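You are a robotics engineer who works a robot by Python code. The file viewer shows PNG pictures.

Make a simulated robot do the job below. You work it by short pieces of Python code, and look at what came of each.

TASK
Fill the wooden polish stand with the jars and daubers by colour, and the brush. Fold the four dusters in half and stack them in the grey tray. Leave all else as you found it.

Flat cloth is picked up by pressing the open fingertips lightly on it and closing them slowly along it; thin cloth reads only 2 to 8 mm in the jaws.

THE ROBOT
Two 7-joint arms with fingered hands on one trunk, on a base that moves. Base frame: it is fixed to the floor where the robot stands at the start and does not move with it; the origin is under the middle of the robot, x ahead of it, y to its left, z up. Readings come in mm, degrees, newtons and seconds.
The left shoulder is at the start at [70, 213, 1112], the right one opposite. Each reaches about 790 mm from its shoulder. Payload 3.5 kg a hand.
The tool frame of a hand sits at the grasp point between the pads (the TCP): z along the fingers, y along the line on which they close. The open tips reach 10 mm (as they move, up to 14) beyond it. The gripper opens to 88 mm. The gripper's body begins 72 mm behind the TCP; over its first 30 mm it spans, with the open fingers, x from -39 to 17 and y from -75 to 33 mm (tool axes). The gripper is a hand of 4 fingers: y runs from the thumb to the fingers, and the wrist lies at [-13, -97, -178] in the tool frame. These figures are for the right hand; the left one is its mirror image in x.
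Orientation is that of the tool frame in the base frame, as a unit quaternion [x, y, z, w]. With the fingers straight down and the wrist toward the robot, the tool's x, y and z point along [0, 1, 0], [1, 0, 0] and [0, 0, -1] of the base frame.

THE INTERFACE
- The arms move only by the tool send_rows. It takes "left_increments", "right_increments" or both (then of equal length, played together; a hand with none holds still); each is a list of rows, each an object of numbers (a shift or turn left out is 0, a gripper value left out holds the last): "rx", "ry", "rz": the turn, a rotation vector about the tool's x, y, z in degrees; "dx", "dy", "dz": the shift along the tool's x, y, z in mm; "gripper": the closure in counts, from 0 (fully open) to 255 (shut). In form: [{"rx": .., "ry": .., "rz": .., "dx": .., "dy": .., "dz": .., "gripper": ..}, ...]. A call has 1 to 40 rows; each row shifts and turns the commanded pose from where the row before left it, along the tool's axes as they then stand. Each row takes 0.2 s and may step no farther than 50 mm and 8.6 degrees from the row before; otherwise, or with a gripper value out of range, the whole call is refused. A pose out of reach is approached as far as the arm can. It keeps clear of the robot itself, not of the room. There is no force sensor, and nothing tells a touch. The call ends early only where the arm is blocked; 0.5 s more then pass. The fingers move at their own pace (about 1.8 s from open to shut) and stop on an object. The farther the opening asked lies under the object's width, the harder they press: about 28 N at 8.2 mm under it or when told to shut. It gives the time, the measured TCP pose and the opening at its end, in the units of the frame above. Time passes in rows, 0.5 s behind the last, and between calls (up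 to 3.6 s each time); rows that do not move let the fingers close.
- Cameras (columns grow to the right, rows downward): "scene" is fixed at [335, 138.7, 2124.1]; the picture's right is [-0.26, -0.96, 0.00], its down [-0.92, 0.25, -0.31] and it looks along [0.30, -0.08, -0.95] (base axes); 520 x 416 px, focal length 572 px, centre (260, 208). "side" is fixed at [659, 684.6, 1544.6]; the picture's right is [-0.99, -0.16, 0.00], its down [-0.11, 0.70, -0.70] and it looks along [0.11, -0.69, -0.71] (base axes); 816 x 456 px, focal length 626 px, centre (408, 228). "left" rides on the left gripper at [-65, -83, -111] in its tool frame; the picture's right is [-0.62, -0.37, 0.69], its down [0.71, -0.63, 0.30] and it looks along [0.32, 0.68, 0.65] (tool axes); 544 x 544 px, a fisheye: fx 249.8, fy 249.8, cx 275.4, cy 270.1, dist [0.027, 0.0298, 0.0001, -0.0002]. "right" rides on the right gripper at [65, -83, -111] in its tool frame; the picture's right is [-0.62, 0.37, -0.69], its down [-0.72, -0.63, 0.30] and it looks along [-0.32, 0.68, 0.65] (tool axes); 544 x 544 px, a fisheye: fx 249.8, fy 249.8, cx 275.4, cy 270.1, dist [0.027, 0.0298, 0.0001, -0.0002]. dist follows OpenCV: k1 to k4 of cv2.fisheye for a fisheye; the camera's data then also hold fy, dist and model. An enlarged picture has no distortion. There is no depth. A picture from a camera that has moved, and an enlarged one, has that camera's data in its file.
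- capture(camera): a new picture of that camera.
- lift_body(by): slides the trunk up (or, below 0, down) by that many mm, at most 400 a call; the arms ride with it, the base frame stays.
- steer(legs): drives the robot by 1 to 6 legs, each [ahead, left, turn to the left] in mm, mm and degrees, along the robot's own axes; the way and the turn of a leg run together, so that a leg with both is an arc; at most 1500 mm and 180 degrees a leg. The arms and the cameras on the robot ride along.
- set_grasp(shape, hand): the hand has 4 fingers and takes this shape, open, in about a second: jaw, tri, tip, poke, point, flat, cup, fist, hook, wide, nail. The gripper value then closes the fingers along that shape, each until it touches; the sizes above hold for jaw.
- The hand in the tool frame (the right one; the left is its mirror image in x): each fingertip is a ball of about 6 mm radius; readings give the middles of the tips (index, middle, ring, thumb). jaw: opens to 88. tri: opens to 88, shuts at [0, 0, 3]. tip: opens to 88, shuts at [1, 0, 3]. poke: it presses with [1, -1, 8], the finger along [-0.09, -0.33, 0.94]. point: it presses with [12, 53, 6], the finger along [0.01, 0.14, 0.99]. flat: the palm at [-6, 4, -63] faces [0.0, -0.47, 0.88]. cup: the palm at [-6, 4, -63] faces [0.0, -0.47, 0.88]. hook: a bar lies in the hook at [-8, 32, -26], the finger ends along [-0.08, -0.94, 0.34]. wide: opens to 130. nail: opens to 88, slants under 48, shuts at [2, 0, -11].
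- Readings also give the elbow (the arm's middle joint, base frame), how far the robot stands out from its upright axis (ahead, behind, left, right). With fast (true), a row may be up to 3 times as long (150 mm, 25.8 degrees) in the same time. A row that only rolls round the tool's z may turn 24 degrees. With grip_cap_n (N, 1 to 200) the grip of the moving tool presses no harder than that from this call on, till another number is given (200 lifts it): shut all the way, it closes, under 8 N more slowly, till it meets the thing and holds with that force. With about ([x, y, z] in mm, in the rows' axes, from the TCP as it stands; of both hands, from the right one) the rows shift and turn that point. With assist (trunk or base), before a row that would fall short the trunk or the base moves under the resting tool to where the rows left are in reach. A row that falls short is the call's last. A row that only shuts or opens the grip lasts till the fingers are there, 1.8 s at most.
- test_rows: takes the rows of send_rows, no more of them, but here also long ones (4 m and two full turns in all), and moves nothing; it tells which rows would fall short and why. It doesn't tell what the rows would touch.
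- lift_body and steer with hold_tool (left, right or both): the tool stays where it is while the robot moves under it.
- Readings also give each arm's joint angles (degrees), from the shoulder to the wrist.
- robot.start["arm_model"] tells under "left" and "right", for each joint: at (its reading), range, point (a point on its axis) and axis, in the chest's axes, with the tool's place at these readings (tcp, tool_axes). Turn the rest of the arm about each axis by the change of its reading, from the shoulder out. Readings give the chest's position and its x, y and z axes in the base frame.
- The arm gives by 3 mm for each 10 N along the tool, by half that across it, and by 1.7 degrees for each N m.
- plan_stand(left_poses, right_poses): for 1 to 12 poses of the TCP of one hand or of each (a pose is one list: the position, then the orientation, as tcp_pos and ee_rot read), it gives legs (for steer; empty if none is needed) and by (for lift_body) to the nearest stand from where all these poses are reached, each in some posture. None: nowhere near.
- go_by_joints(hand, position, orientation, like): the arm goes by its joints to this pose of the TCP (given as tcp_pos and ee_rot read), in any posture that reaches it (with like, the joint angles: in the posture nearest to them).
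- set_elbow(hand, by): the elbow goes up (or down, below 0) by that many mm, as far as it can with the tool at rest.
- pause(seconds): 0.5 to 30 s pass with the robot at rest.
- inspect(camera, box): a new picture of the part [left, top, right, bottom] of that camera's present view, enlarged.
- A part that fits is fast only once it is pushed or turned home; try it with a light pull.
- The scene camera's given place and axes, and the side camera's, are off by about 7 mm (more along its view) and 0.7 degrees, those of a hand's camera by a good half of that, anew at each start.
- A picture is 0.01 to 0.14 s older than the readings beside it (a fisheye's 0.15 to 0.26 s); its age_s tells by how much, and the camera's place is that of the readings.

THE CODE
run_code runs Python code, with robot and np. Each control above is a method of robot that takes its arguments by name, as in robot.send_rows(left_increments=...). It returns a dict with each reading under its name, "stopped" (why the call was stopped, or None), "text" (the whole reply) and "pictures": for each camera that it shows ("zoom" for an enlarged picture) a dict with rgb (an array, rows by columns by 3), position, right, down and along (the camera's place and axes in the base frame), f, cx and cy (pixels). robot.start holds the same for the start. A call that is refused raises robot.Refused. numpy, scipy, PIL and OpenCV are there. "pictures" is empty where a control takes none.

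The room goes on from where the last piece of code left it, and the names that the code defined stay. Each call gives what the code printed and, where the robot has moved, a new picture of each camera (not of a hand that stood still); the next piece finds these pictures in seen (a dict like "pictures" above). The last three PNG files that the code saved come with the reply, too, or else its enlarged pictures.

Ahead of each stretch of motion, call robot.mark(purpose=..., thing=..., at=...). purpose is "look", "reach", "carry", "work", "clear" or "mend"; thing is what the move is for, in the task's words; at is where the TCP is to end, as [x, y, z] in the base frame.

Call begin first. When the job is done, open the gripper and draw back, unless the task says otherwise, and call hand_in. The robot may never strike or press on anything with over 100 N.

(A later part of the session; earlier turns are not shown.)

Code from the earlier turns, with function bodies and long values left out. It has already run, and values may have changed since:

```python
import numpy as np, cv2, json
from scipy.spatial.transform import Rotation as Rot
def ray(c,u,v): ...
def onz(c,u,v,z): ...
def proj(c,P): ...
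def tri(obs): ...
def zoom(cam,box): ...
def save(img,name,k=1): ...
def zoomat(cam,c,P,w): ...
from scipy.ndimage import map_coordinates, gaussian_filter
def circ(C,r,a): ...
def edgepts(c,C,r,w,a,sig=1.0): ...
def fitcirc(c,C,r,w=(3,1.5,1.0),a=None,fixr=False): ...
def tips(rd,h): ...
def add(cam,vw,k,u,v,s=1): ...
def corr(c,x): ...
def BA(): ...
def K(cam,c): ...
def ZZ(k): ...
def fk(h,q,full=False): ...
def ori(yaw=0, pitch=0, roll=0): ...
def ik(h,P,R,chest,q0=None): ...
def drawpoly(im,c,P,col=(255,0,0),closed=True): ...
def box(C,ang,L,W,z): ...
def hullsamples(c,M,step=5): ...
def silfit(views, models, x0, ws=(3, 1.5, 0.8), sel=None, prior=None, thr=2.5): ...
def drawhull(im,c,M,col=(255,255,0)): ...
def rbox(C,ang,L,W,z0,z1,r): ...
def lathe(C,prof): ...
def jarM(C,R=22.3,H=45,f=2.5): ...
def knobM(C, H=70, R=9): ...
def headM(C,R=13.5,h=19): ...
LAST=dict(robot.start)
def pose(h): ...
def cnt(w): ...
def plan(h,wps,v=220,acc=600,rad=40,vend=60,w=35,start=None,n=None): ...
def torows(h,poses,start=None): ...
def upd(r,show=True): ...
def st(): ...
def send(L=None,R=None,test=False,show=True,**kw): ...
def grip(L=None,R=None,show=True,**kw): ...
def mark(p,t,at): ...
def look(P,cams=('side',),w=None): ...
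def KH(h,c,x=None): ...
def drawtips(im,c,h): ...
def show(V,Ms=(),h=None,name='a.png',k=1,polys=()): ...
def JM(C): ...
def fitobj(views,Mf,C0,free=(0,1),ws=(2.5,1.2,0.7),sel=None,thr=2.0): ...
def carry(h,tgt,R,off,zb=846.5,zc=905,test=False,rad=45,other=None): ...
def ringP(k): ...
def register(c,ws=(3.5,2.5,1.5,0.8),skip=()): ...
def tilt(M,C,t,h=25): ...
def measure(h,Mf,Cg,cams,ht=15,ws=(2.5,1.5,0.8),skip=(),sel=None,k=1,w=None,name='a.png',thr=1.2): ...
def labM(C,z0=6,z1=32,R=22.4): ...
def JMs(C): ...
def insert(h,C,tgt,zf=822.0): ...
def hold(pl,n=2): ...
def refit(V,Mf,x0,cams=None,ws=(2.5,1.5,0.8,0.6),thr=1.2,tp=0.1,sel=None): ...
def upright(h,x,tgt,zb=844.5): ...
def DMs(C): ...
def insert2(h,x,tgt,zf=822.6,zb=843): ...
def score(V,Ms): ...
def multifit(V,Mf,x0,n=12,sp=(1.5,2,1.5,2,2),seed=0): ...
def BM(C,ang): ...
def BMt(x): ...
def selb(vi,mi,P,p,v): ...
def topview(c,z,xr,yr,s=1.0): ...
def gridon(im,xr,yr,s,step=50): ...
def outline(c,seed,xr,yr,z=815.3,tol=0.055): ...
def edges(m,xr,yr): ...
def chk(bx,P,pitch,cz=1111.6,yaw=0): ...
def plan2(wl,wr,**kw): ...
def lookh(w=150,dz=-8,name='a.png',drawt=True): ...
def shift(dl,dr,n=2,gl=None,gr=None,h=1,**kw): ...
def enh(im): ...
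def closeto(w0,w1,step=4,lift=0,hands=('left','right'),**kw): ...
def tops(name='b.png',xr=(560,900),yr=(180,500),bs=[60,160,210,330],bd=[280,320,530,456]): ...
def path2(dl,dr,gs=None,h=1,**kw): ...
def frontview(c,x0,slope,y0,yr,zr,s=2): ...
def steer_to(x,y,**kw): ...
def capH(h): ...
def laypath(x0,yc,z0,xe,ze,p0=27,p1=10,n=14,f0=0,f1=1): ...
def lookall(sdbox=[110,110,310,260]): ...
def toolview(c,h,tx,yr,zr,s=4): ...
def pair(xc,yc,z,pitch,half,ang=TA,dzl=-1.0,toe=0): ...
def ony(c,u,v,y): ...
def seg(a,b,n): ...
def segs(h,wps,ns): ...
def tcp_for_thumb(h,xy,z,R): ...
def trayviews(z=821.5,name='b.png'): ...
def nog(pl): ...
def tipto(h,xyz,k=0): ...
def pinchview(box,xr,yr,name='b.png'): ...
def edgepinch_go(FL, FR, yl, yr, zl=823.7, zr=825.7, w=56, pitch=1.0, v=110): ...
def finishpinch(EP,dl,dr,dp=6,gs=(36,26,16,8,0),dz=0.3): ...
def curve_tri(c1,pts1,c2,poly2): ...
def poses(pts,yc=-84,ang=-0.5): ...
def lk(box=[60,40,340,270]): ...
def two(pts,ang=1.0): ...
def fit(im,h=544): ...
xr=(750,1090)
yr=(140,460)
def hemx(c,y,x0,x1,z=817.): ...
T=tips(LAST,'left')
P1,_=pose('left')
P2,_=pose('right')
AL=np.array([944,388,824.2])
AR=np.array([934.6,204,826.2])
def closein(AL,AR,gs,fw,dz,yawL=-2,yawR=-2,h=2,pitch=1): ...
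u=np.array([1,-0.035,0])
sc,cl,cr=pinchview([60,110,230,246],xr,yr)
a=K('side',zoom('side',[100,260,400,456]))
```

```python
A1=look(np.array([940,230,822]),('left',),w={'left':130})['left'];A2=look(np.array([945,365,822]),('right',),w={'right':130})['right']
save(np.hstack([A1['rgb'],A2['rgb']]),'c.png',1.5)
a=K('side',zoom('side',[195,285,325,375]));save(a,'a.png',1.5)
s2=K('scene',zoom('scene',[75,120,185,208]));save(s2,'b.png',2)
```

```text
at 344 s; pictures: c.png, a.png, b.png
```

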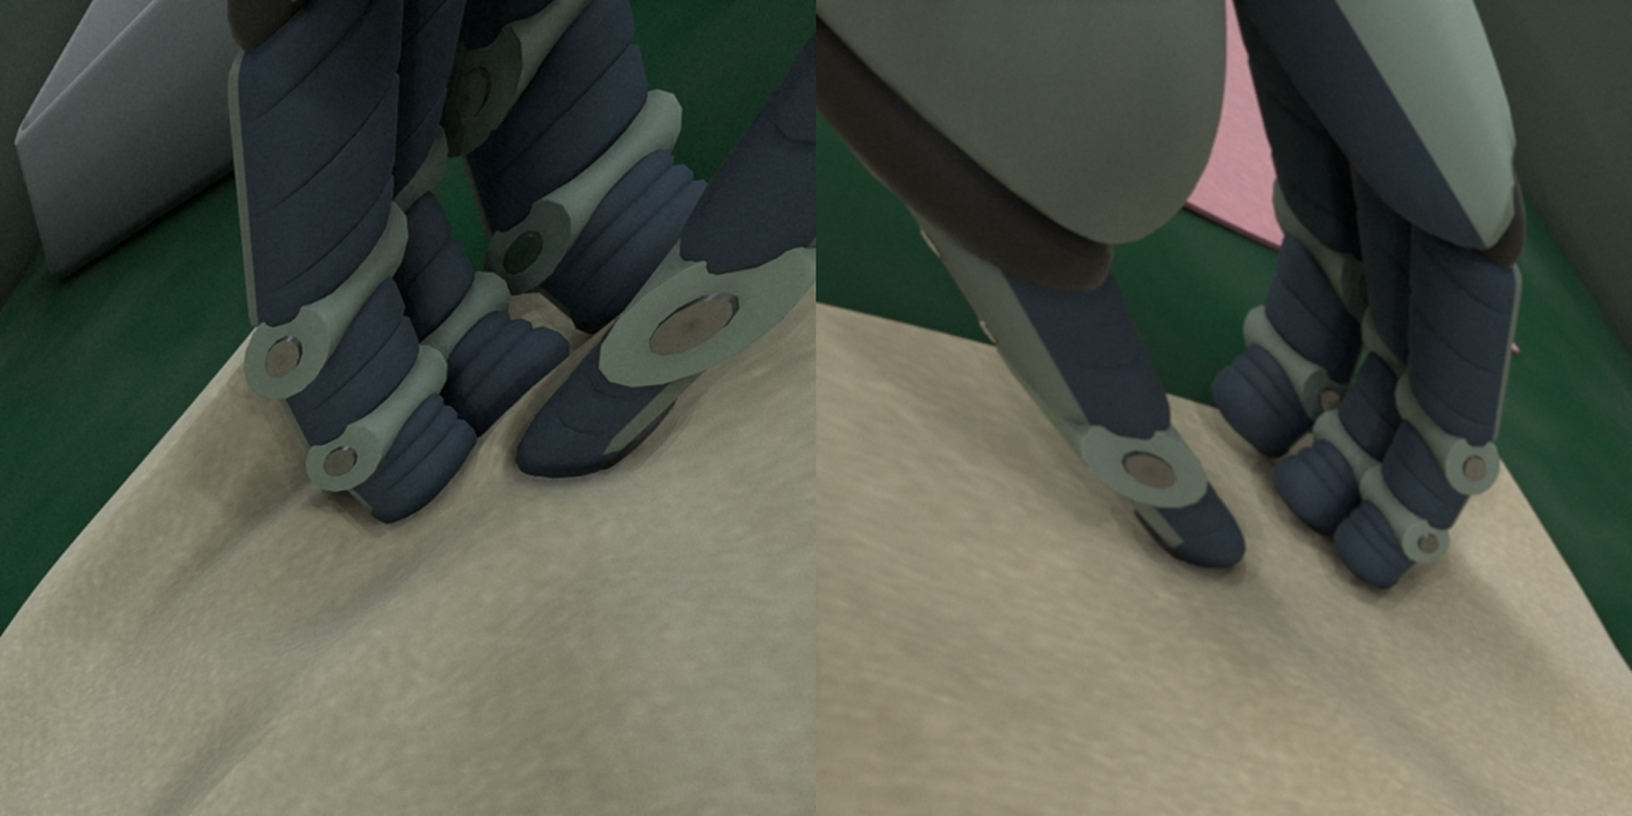

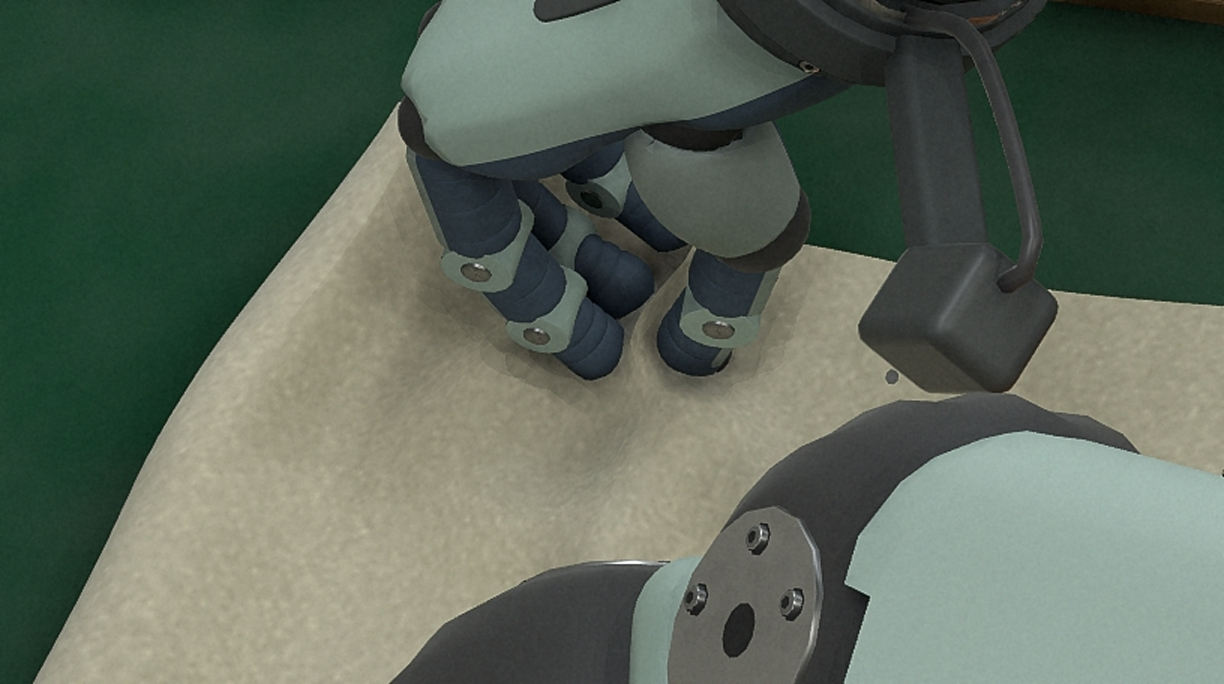

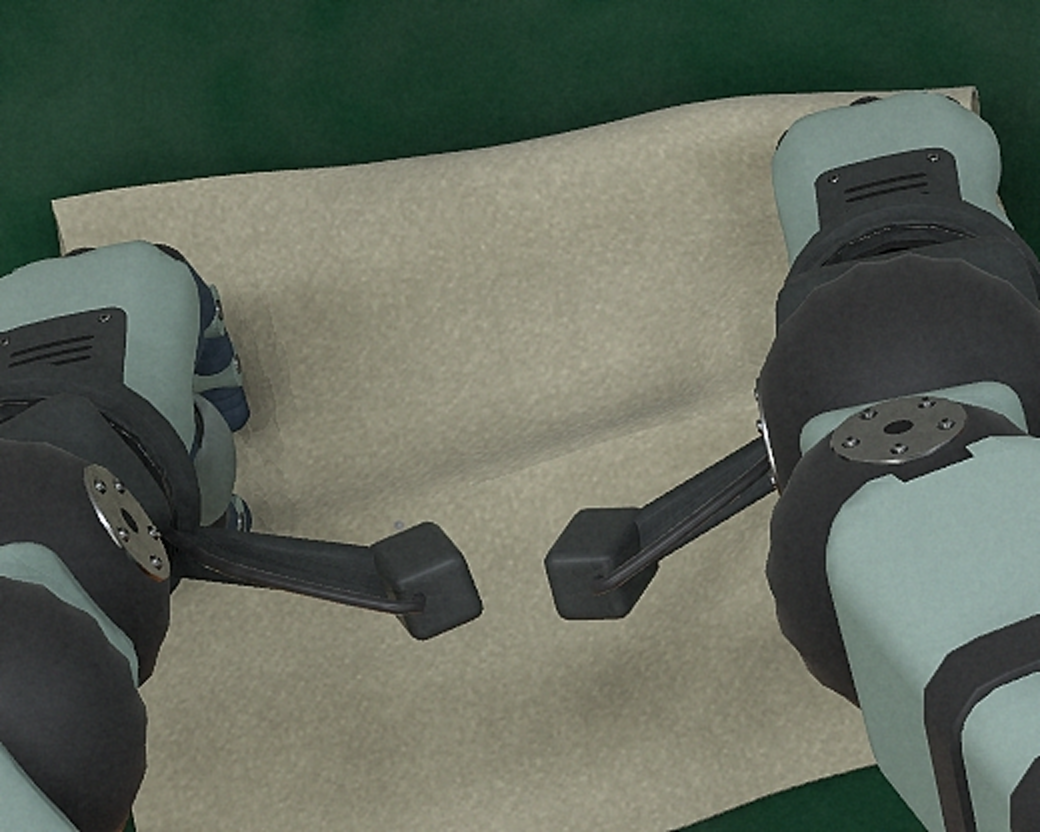

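```python
def hp(im,s1=1.0,s2=6):
    g=im.astype(np.float32).mean(2);return cv2.GaussianBlur(g,(0,0),s1)-cv2.GaussianBlur(g,(0,0),s2)
def stereo(P,xr_,yr_,zs,w=200,s=4,dxs=(0,),win=(8,30)):
    A=look(np.array(P,float),('left',),w={'left':w})['left'];B=look(np.array(P,float),('right',),w={'right':w})['right']
    out=[]
    for z in zs:
        a_=hp(topview(A,z,xr_,yr_,s),1.5,8);b_=hp(topview(B,z,xr_,yr_,s),1.5,8);row=[]
        for dx in dxs:
            bb=np.roll(b_,dx,0);f=lambda m:cv2.blur(m,(win[1]*2+1,win[0]*2+1))
            row.append(f(a_*bb)/np.sqrt(f(a_*a_)*f(bb*bb)+1e-6))
        out.append(row)
    return np.array(out),A,B
zs=np.arange(805,845,0.5);dxs=list(range(-24,25,2))
C,A,B=stereo([940,298,820],(880,1010),(270,326),zs,w=230,dxs=dxs)
M=C[:,:,:,60:160].mean(3)   # z,dx,x
best=M.max(1);bdx=M.argmax(1)
for i in range(0,M.shape[2],10):
    k=best[:,i].argmax();print(round(1010-i/4,1),zs[k],dxs[bdx[k,i]]/4,round(float(best[k,i]),2),end=' | ')
save(np.hstack([A['rgb'],B['rgb']]),'c.png',1.5)
```

```text
1010.0 834.0 1.5 0.79 | 1007.5 835.0 4.0 0.84 | 1005.0 836.5 5.5 0.91 | 1002.5 838.0 6.0 0.97 | 1000.0 835.0 5.0 0.97 | 997.5 836.5 5.0 0.97 | 995.0 838.5 5.0 0.98 | 992.5 840.0 5.0 0.98 | 990.0 841.5 5.0 0.98 | 987.5 843.5 5.0 0.98 | 985.0 844.5 5.0 0.97 | 982.5 809.5 5.5 0.7 | 980.0 809.5 5.5 0.77 | 977.5 809.5 5.5 0.81 | 975.0 809.5 5.5 0.75 | 972.5 809.5 5.5 0.68 | 970.0 809.5 5.5 0.69 | 967.5 810.0 5.5 0.75 | 965.0 809.5 5.5 0.77 | 962.5 809.5 5.5 0.8 | 960.0 809.5 5.0 0.83 | 957.5 810.0 5.0 0.81 | 955.0 809.0 5.5 0.73 | 952.5 809.5 5.5 0.8 | 950.0 809.5 5.5 0.74 | 947.5 810.0 5.5 0.75 | 945.0 811.0 5.0 0.77 | 942.5 812.0 5.5 0.66 | 940.0 812.0 5.5 0.8 | 937.5 814.5 5.5 0.78 | 935.0 819.0 5.0 0.78 | 932.5 821.0 5.0 0.8 | 930.0 826.5 4.5 0.76 | 927.5 821.0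 5.0 0.87 | 925.0 820.5 5.0 0.86 | 922.5 837.0 3.5 0.78 | 920.0 842.5 3.0 0.81 | 917.5 814.0 5.0 0.78 | 915.0 812.0 5.0 0.85 | 912.5 811.0 5.0 0.81 | 910.0 810.5 5.0 0.84 | 907.5 810.5 5.0 0.86 | 905.0 810.0 5.0 0.9 | 902.5 810.0 5.0 0.91 | 900.0 810.0 5.0 0.9 | 897.5 810.0 5.0 0.91 | 895.0 810.0 5.0 0.89 | 892.5 810.0 5.0 0.9 | 890.0 810.0 5.0 0.9 | 887.5 810.5 5.0 0.93 | 885.0 810.0 5.0 0.91 | 882.5 810.0 5.0 0.85 |
at 344 s; pictures: c.png
```

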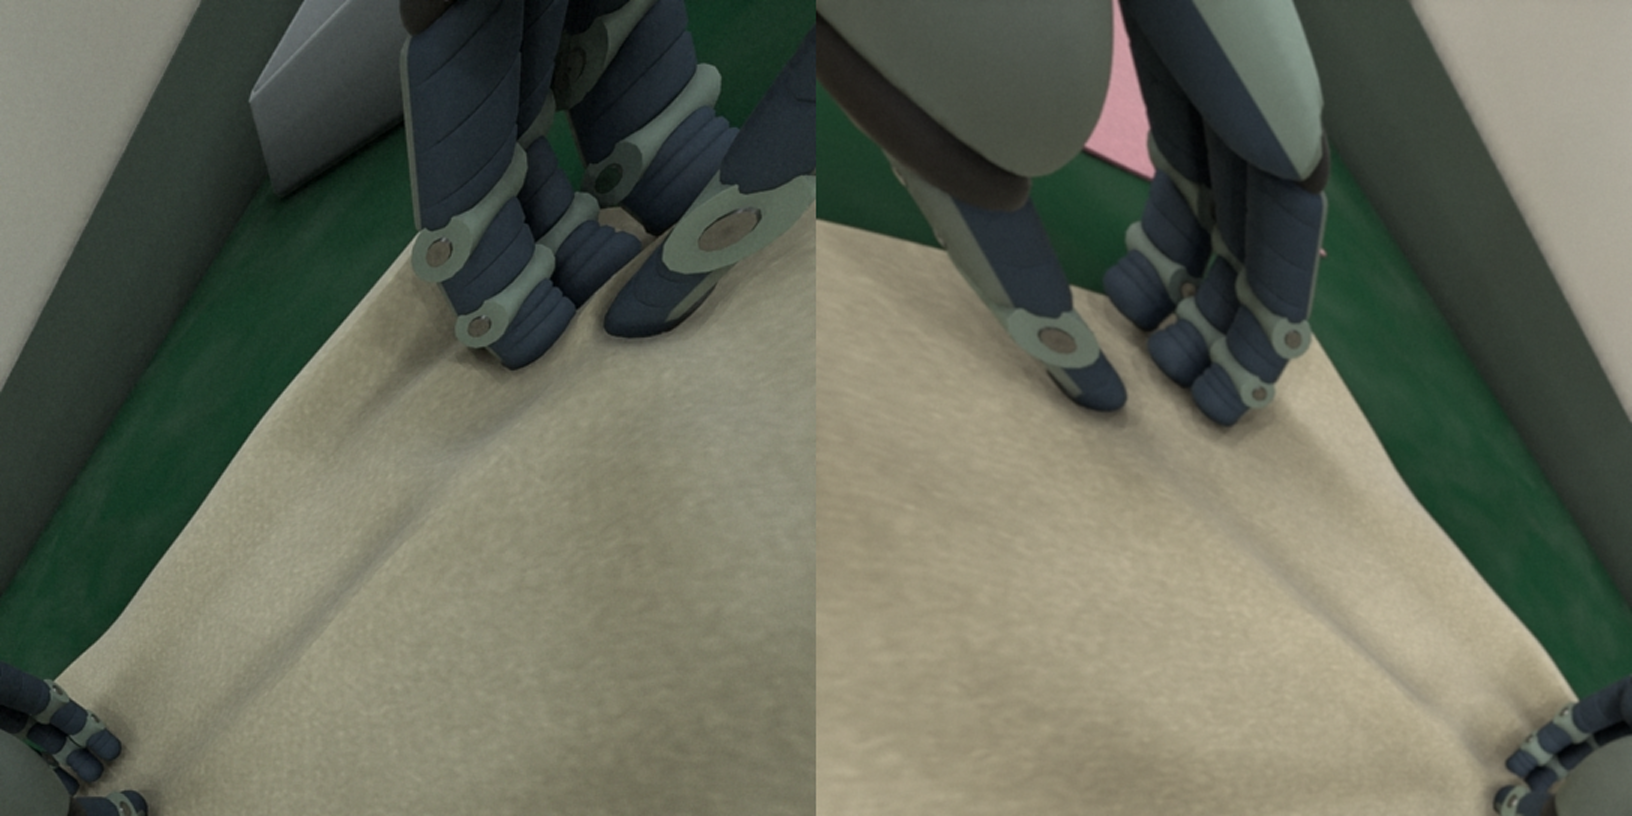

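```python
zs=np.arange(805,828,0.25);dxs=[18,19,20,21,22]
C,A,B=stereo([930,298,820],(895,965),(270,326),zs,w=150,dxs=dxs,win=(3,60))
M=C[:,:,:,90:134].mean(3);best=M.max(1);bdx=M.argmax(1)
for i in range(4,M.shape[2],6):
    k=best[:,i].argmax();print(round(965-i/4,1),zs[k],dxs[bdx[k,i]]/4,round(float(best[k,i]),2),end=' | ')
print([(y,float(hemx(sc,y,795,850))) for y in (340,320,300,280,260)])
```

```text
964.0 823.25 5.5 0.47 | 962.5 812.75 5.25 0.41 | 961.0 810.25 4.5 0.46 | 959.5 810.25 4.75 0.83 | 958.0 809.75 5.25 0.96 | 956.5 809.5 5.25 0.93 | 955.0 809.5 5.25 0.94 | 953.5 809.5 5.25 0.97 | 952.0 809.75 5.25 0.96 | 950.5 809.5 5.25 0.93 | 949.0 810.0 5.25 0.92 | 947.5 810.0 5.25 0.84 | 946.0 810.5 5.25 0.95 | 944.5 811.25 5.25 0.83 | 943.0 811.0 5.25 0.79 | 941.5 812.0 5.25 0.89 | 940.0 813.0 5.0 0.88 | 938.5 814.0 5.0 0.85 | 937.0 815.0 5.25 0.83 | 935.5 816.5 5.5 0.84 | 934.0 818.25 5.25 0.85 | 932.5 820.0 5.25 0.85 | 931.0 821.0 5.25 0.92 | 929.5 821.5 5.25 0.88 | 928.0 821.5 5.0 0.95 | 926.5 821.25 5.0 0.96 | 925.0 820.75 5.0 0.93 | 923.5 819.5 5.0 0.95 | 922.0 818.25 5.0 0.9 | 920.5 816.75 5.0 0.94 | 919.0 815.25 5.0 0.89 | 917.5 814.0 5.0 0.92 | 916.0 813.0 5.0 0.93 | 914.5 812.25 5.0 0.95 | 913.0 811.5 5.25 0.92 | 911.5 811.0 5.0 0.91 | 910.0 810.75 5.0 0.95 | 908.5 810.25 5.0 0.92 | 907.0 810.25 5.0 0.97 | 905.5 810.25 5.0 0.98 | 904.0 810.25 5.0 0.97 | 902.5 810.0 5.0 0.96 | 901.0 810.0 5.0 0.97 | 899.5 810.0 5.0 0.97 | 898.0 810.0 5.0 0.97 | 896.5 810.0 5.0 0.93 | [(340, 824.0), (320, 823.5), (300, 824.0), (280, 825.5), (260, 827.5)]
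at 344 s; pictures: 929_zoom.png, 931_zoom.png
```

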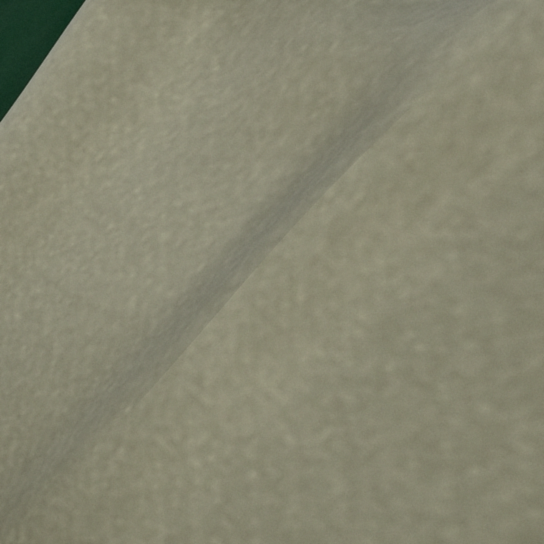

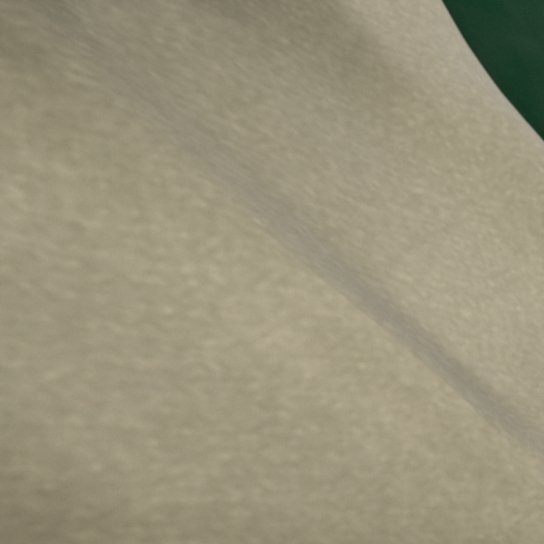

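```python
Rt=ori(0,8)
off=Rt.apply([0,-34.5,3])
TL=np.array([833,400,821.6])-off;TR=np.array([840,200,823.0])-off
print(TL,TR)
mark('mend','cream duster',TL)
P1,_=pose('left');P2,_=pose('right')
pl,pr=plan2([(P1+[-2,0,22],ori(-1,2),30),(TL+[8,0,20],Rt,56),(TL+[0,0,8],Rt,56),(TL,Rt,56)],[(P2+[-2,0,22],ori(-1,2),30),(TR+[8,0,20],Rt,56),(TR+[0,0,8],Rt,56),(TR,Rt,56)],v=130,acc=350,rad=10)
send(hold(pl,1),hold(pr,1))
for h in('left','right'): print(tips(LAST,h).round(1).tolist())
xr=(680,1060)
sc,cl,cr=pinchview([55,115,235,259],xr,yr)
```

```text
[866.75 400.   829.37] [873.75 200.   830.77]
left [865.2 400.2 831.3] yaw/pitch/roll [-0.23  7.54 -0.23] w 54.3 q [114  10  34  90  31  20 -10]
right [873.9 199.4 833.1] yaw/pitch/roll [0.08 7.87 0.08] w 54.1 q [118  -5  19  86  20  14   3]
t 346.8 base [244.7, 293.4, -0.6] chest [247.2, 296.0, 1111.9]
left rows 9 err [-1.55  0.2   1.93]
right rows 9 err [ 0.15 -0.6   2.33]
[[900.0, 396.3, 832.4], [899.5, 409.0, 832.3], [898.2, 423.2, 836.2], [832.4, 400.5, 823.8]]
[[907.9, 204.0, 834.1], [907.6, 190.5, 834.8], [907.9, 175.5, 837.1], [841.6, 198.1, 827.0]]
at 347 s; pictures: scene, right, left, side, b.png
```

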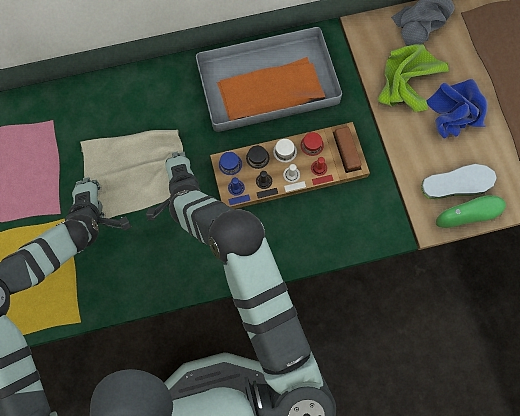

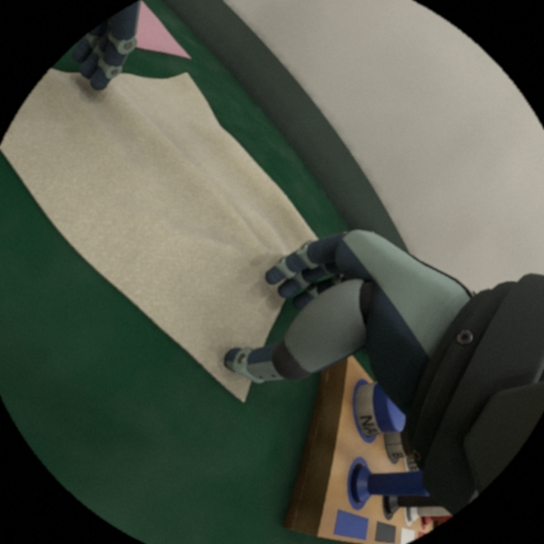

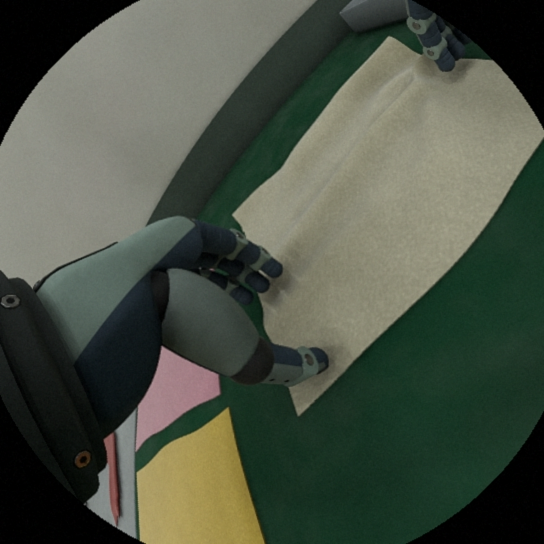

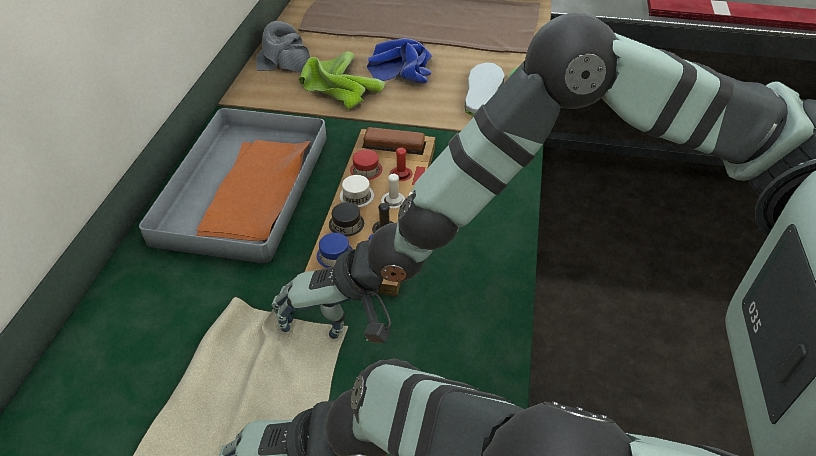

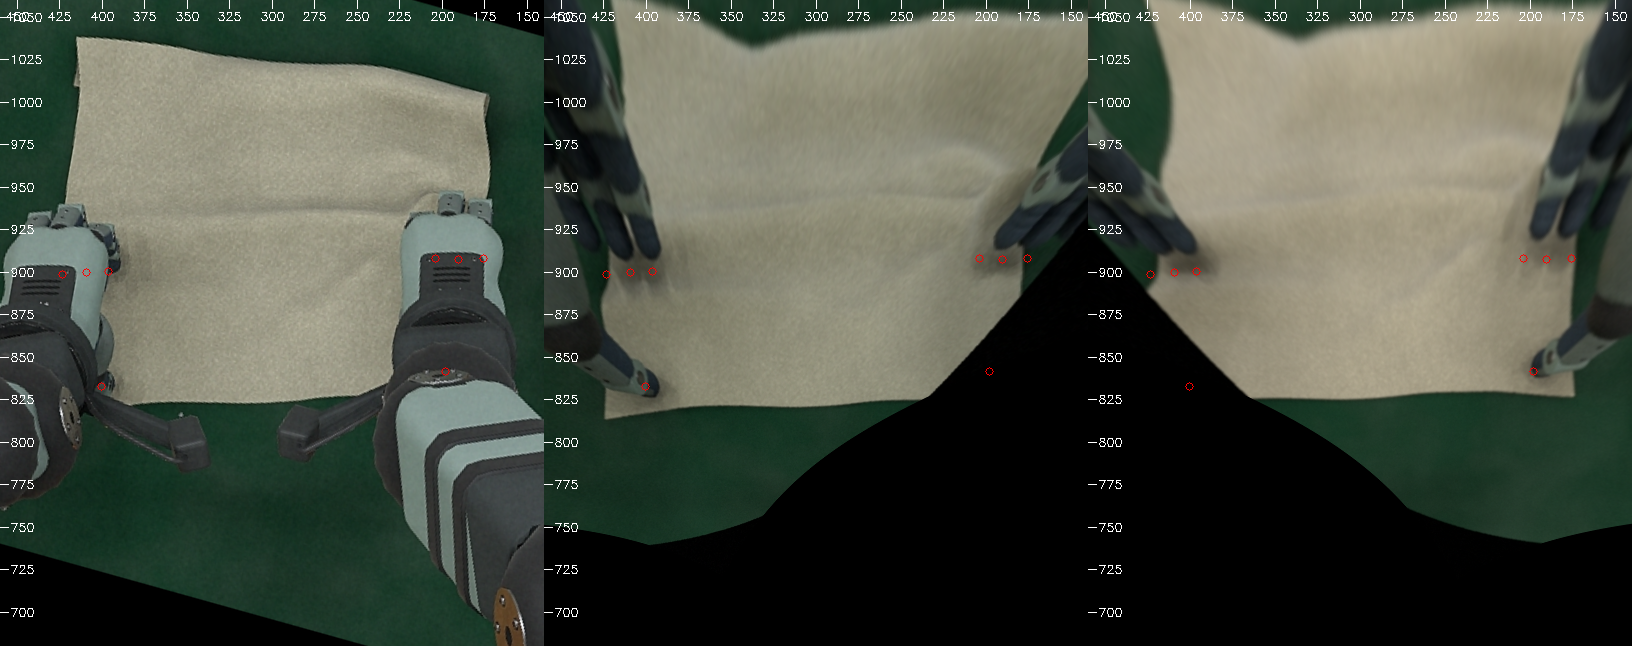

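```python
mark('mend','cream duster',[760,401,831])
s=np.array([4,14,30,50,70,88,100,105])/105
path2([[-105*f,1*f,1.2] for f in s],[[-115*f,-1*f,1.0] for f in s],h=1)
for h in('left','right'): print(tips(LAST,h).round(1).tolist())
sc,cl,cr=pinchview([55,115,235,259],xr,yr)
```

```text
left [762.8 401.4 831.7] yaw/pitch/roll [ 0.11  7.86 -0.41] w 59.0 q [120  12  36 116  41  36   6]
right [761.  198.6 834.3] yaw/pitch/roll [0.07 8.11 0.16] w 58.2 q [127  -4  25 116  29  31  16]
t 349.0 base [244.7, 293.4, -0.6] chest [248.2, 295.9, 1112.0]
left rows 9 err [ 2.6  0.2 -0.8]
right rows 9 err [2.1 0.2 0.2]
[[797.7, 397.7, 833.0], [797.0, 410.4, 832.8], [795.7, 424.6, 836.7], [727.3, 401.1, 825.2]]
[[795.0, 203.3, 835.4], [794.7, 189.7, 836.1], [795.0, 174.7, 838.4], [727.1, 197.7, 826.5]]
at 349 s; pictures: scene, right, left, side, b.png
```

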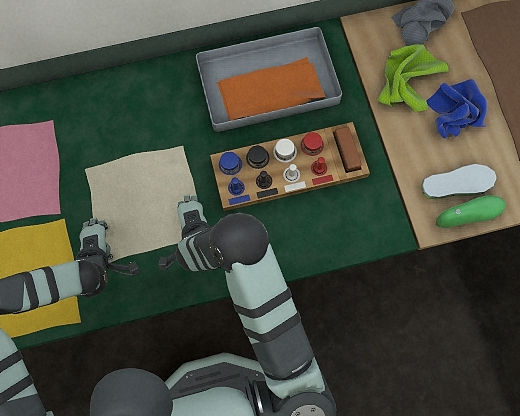

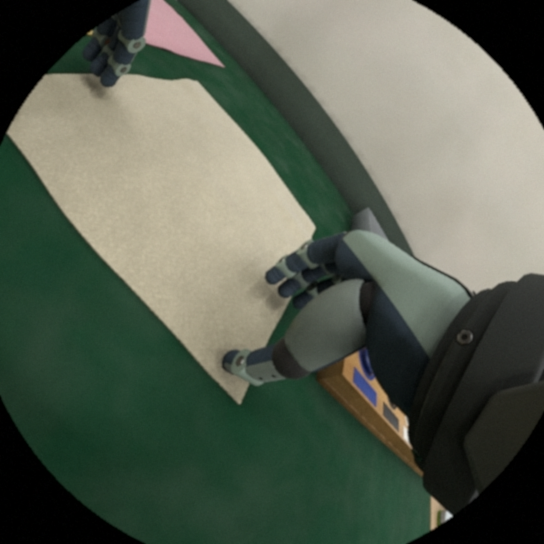

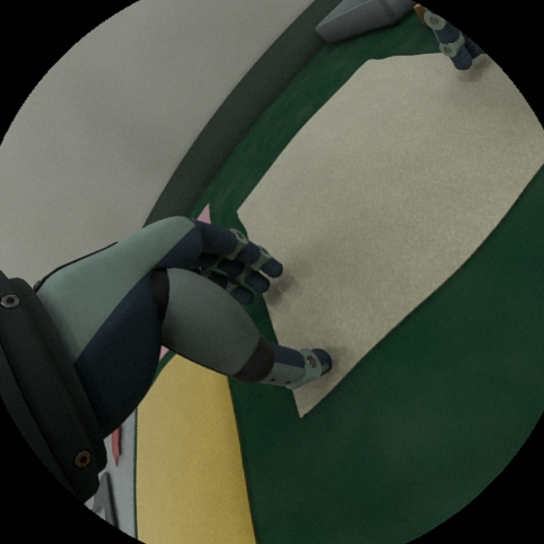

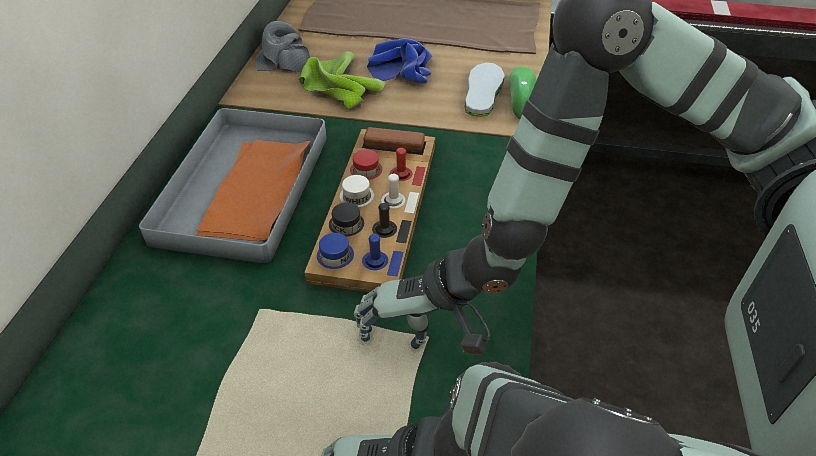

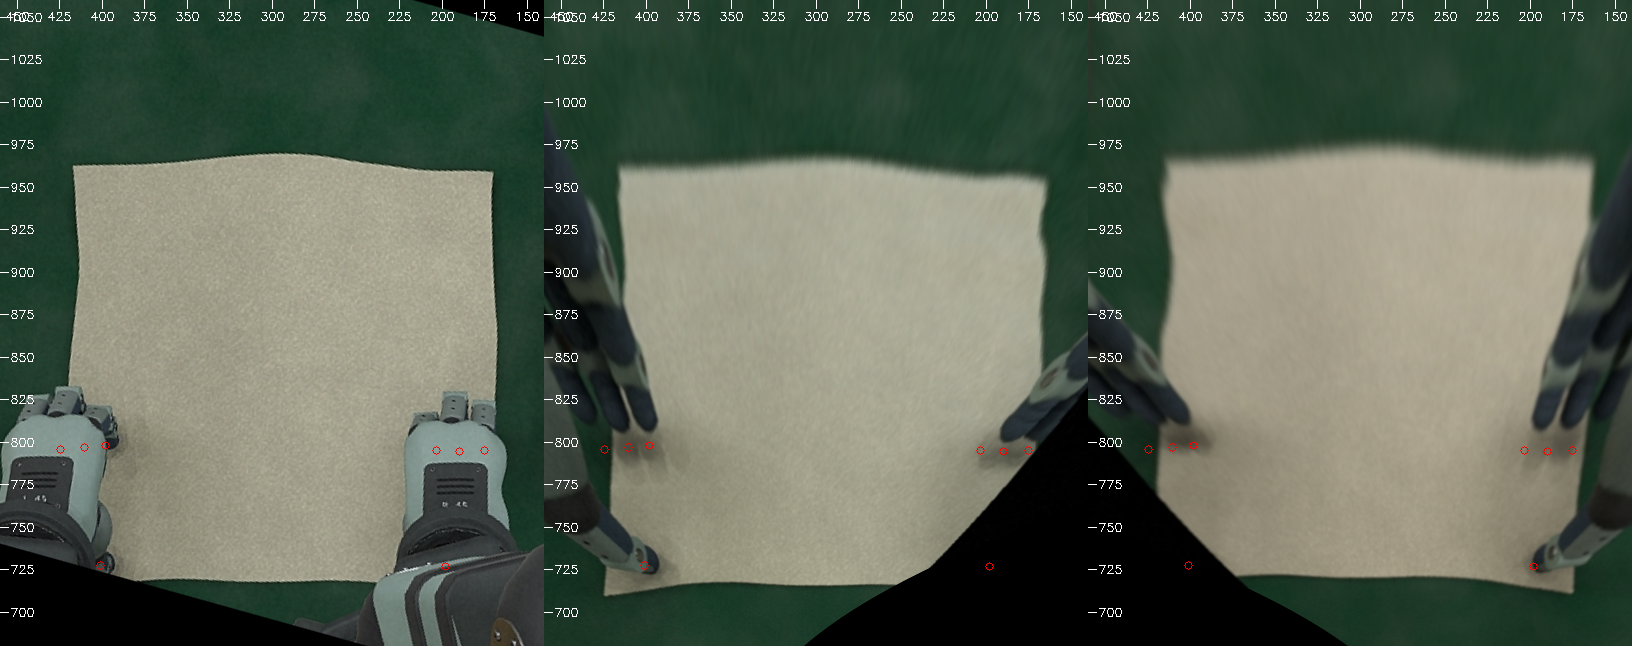

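```python
for y in (405,388,370,300,220,200,185): print(y,[float(hemx(c,y,700,740)) for c in (sc,cl,cr)],[float(hemx(c,y,945,990)) for c in (sc,cl,cr)])
# commanded minus measured, carried over from the press
AL=np.array([843,386,824.3]);AR=np.array([840,198,826.0])
mark('reach','cream duster',AL)
P1,_=pose('left');P2,_=pose('right')
path2([[0,0,6],[3,0,13]],[[0,0,6],[3,0,13]],h=1,show=False)
R1=ori(0,1.3)
pl,pr=plan2([(AL+[-6,0,20],R1,48),(AL+[0,0,8],R1,48),(AL,R1,48)],[(AR+[-6,0,20],R1,48),(AR+[0,0,8],R1,48),(AR,R1,48)],v=130,acc=350,rad=8)
send(hold(pl,1),hold(pr,1))
for h in('left','right'): print(tips(LAST,h).round(1).tolist())
sc,cl,cr=pinchview([60,125,230,261],xr,yr)
save(np.hstack([cl['rgb'],cr['rgb']]),'c.png',1.5)
```

```text
405 [725.0, 712.0, 731.0] [963.5, 961.0, 966.0]
388 [720.5, 715.0, 735.5] [963.5, 961.5, 966.0]
370 [719.0, 717.5, 721.5] [964.0, 961.0, 966.5]
300 [718.0, 716.0, 720.5] [970.0, 967.5, 973.5]
220 [726.0, 738.5, 718.0] [961.0, 957.5, 966.5]
200 [722.5, 700.0, 714.5] [960.0, 955.5, 965.0]
185 [729.5, 700.0, 712.5] [960.0, 957.0, 966.5]
left [843.3 385.1 827.5] yaw/pitch/roll [-0.16  1.46  0.16] w 48.6 q [114   8  36  90  35  14  -8]
right [840.8 198.  829.5] yaw/pitch/roll [0.16 1.62 0.16] w 48.9 q [120  -3  22  91  21  10   3]
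t 351.9 base [244.7, 293.4, -0.6] chest [246.4, 295.7, 1112.2]
left rows 8 err [ 0.3 -0.9  3.2]
right rows 8 err [0.8 0.  3.5]
[[873.7, 380.2, 825.7], [873.0, 394.4, 825.3], [874.4, 408.2, 827.9], [812.5, 385.1, 824.2]]
[[870.0, 203.3, 827.1], [871.1, 189.2, 827.8], [871.5, 175.3, 829.9], [809.7, 197.8, 825.3]]
at 352 s; pictures: scene, right, left, side, b.png, c.png
```

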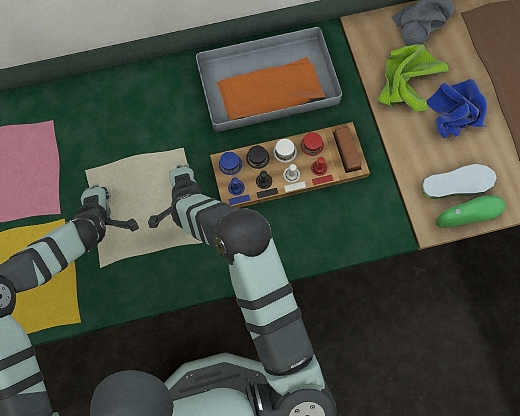

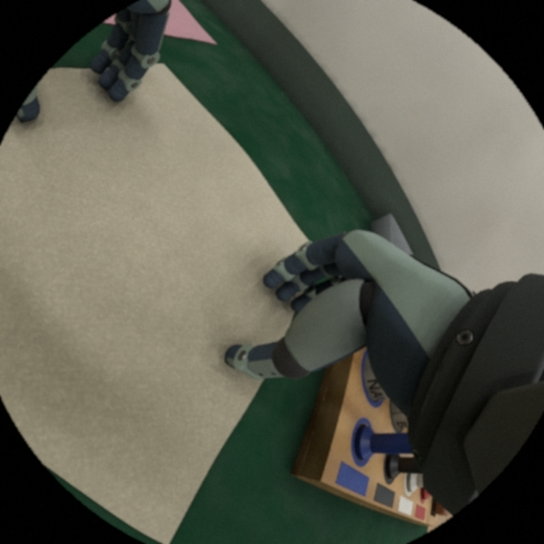

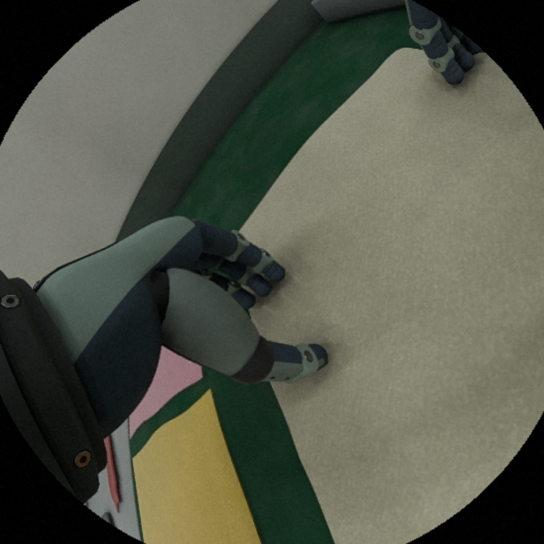

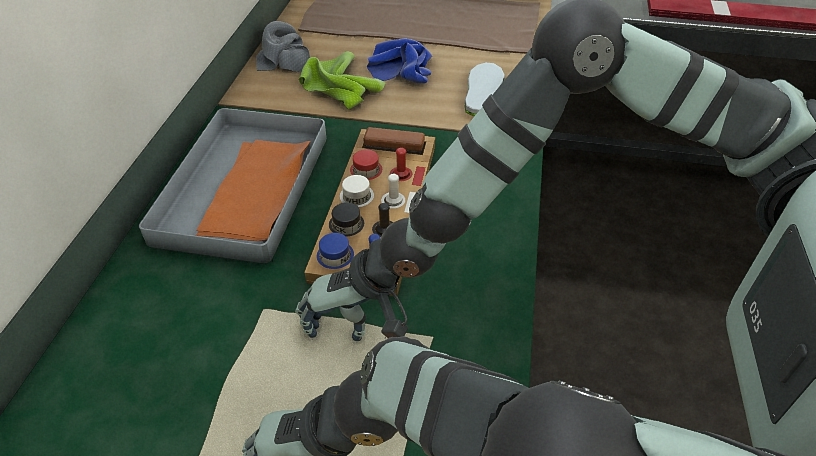

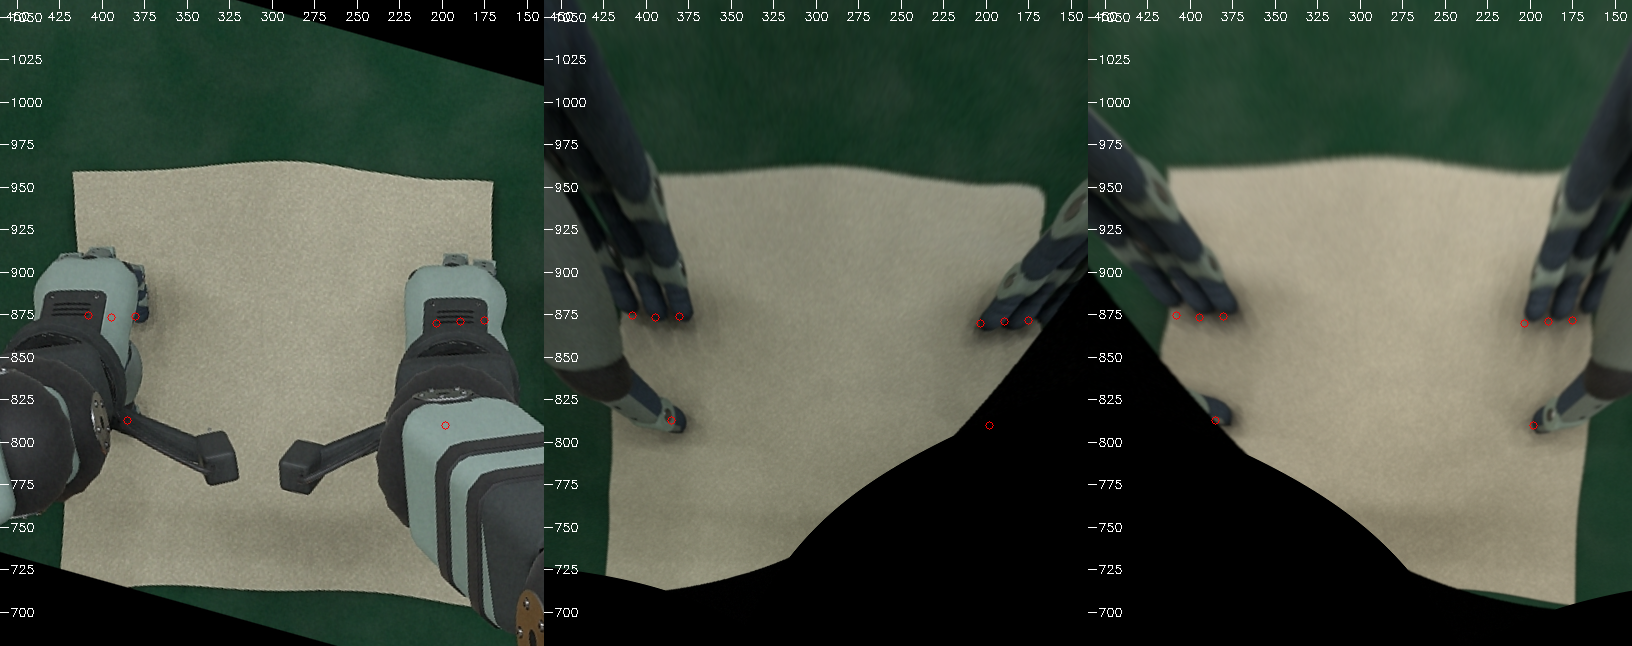

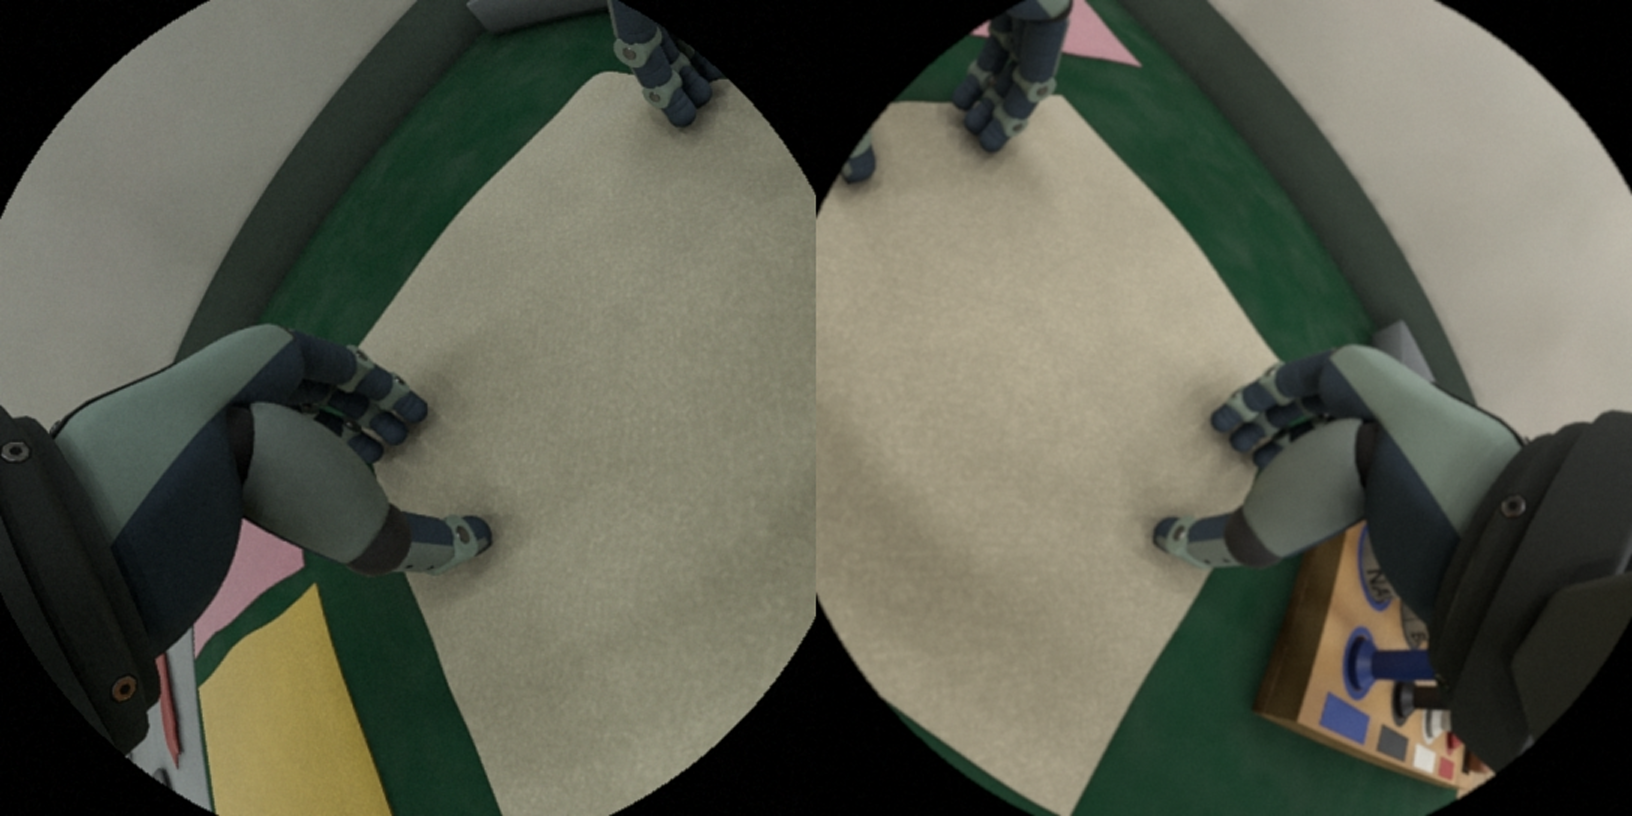

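```python
def rel2(dl,dr,pl_,pr_,gs=None,h=1,**kw):
    out={}
    for hh,ds,ps in(('left',dl,pl_),('right',dr,pr_)):
        P,R=pose(hh);ax=R.apply([1,0,0]);ax[2]=0;ax/=np.linalg.norm(ax)
        out[hh[0].upper()]=hold([(P+np.array(d,float),Rot.from_rotvec(-ax*np.radians(p))*R,None if gs is None else cnt(gs[i])) for i,(d,p) in enumerate(zip(ds,ps))],h)
    return send(**out,**kw)
mark('reach','cream duster',[840,385,824])
rel2([[0,0,6],[-3,0,5],[-3,0,-0.3]],[[0,0,6],[-8,0,6],[-8,0,-0.3]],[-.7,-1.4,-1.4],[-1,-2.2,-2.2],h=2)
for h in('left','right'): print(tips(LAST,h).round(1).tolist())
sc=K('scene',zoom('scene',[60,135,230,271]))
E0={y:(float(hemx(sc,y,695,740)),float(hemx(sc,y,935,990))) for y in (400,385,300,245,215,200,185)};print(E0)
```

```text
left [839.8 385.4 826.9] yaw/pitch/roll [-0.16  0.   -0.16] w 48.9 q [115   8  36  90  35  12  -8]
right [832.4 197.9 828.8] yaw/pitch/roll [ 0.16 -0.32  0.32] w 48.9 q [121  -3  22  92  21   8   3]
t 353.1 base [244.7, 293.4, -0.6] chest [246.7, 295.8, 1112.0]
left rows 5 err [-0.5  0.3 -0.3]
right rows 5 err [-0.4 -0.1 -0.4]
[[870.2, 380.5, 824.3], [869.4, 394.7, 823.9], [870.9, 408.5, 826.3], [808.9, 385.4, 824.4]]
[[861.4, 203.1, 825.2], [862.6, 189.1, 826.1], [863.1, 175.2, 828.1], [801.2, 197.7, 825.7]]
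{400: (713.0, 959.5), 385: (715.0, 959.5), 300: (713.0, 965.5), 245: (712.0, 959.5), 215: (709.0, 955.5), 200: (706.0, 954.5), 185: (704.0, 954.5)}
at 353 s; pictures: scene, right, left, side, 949_zoom.png
```

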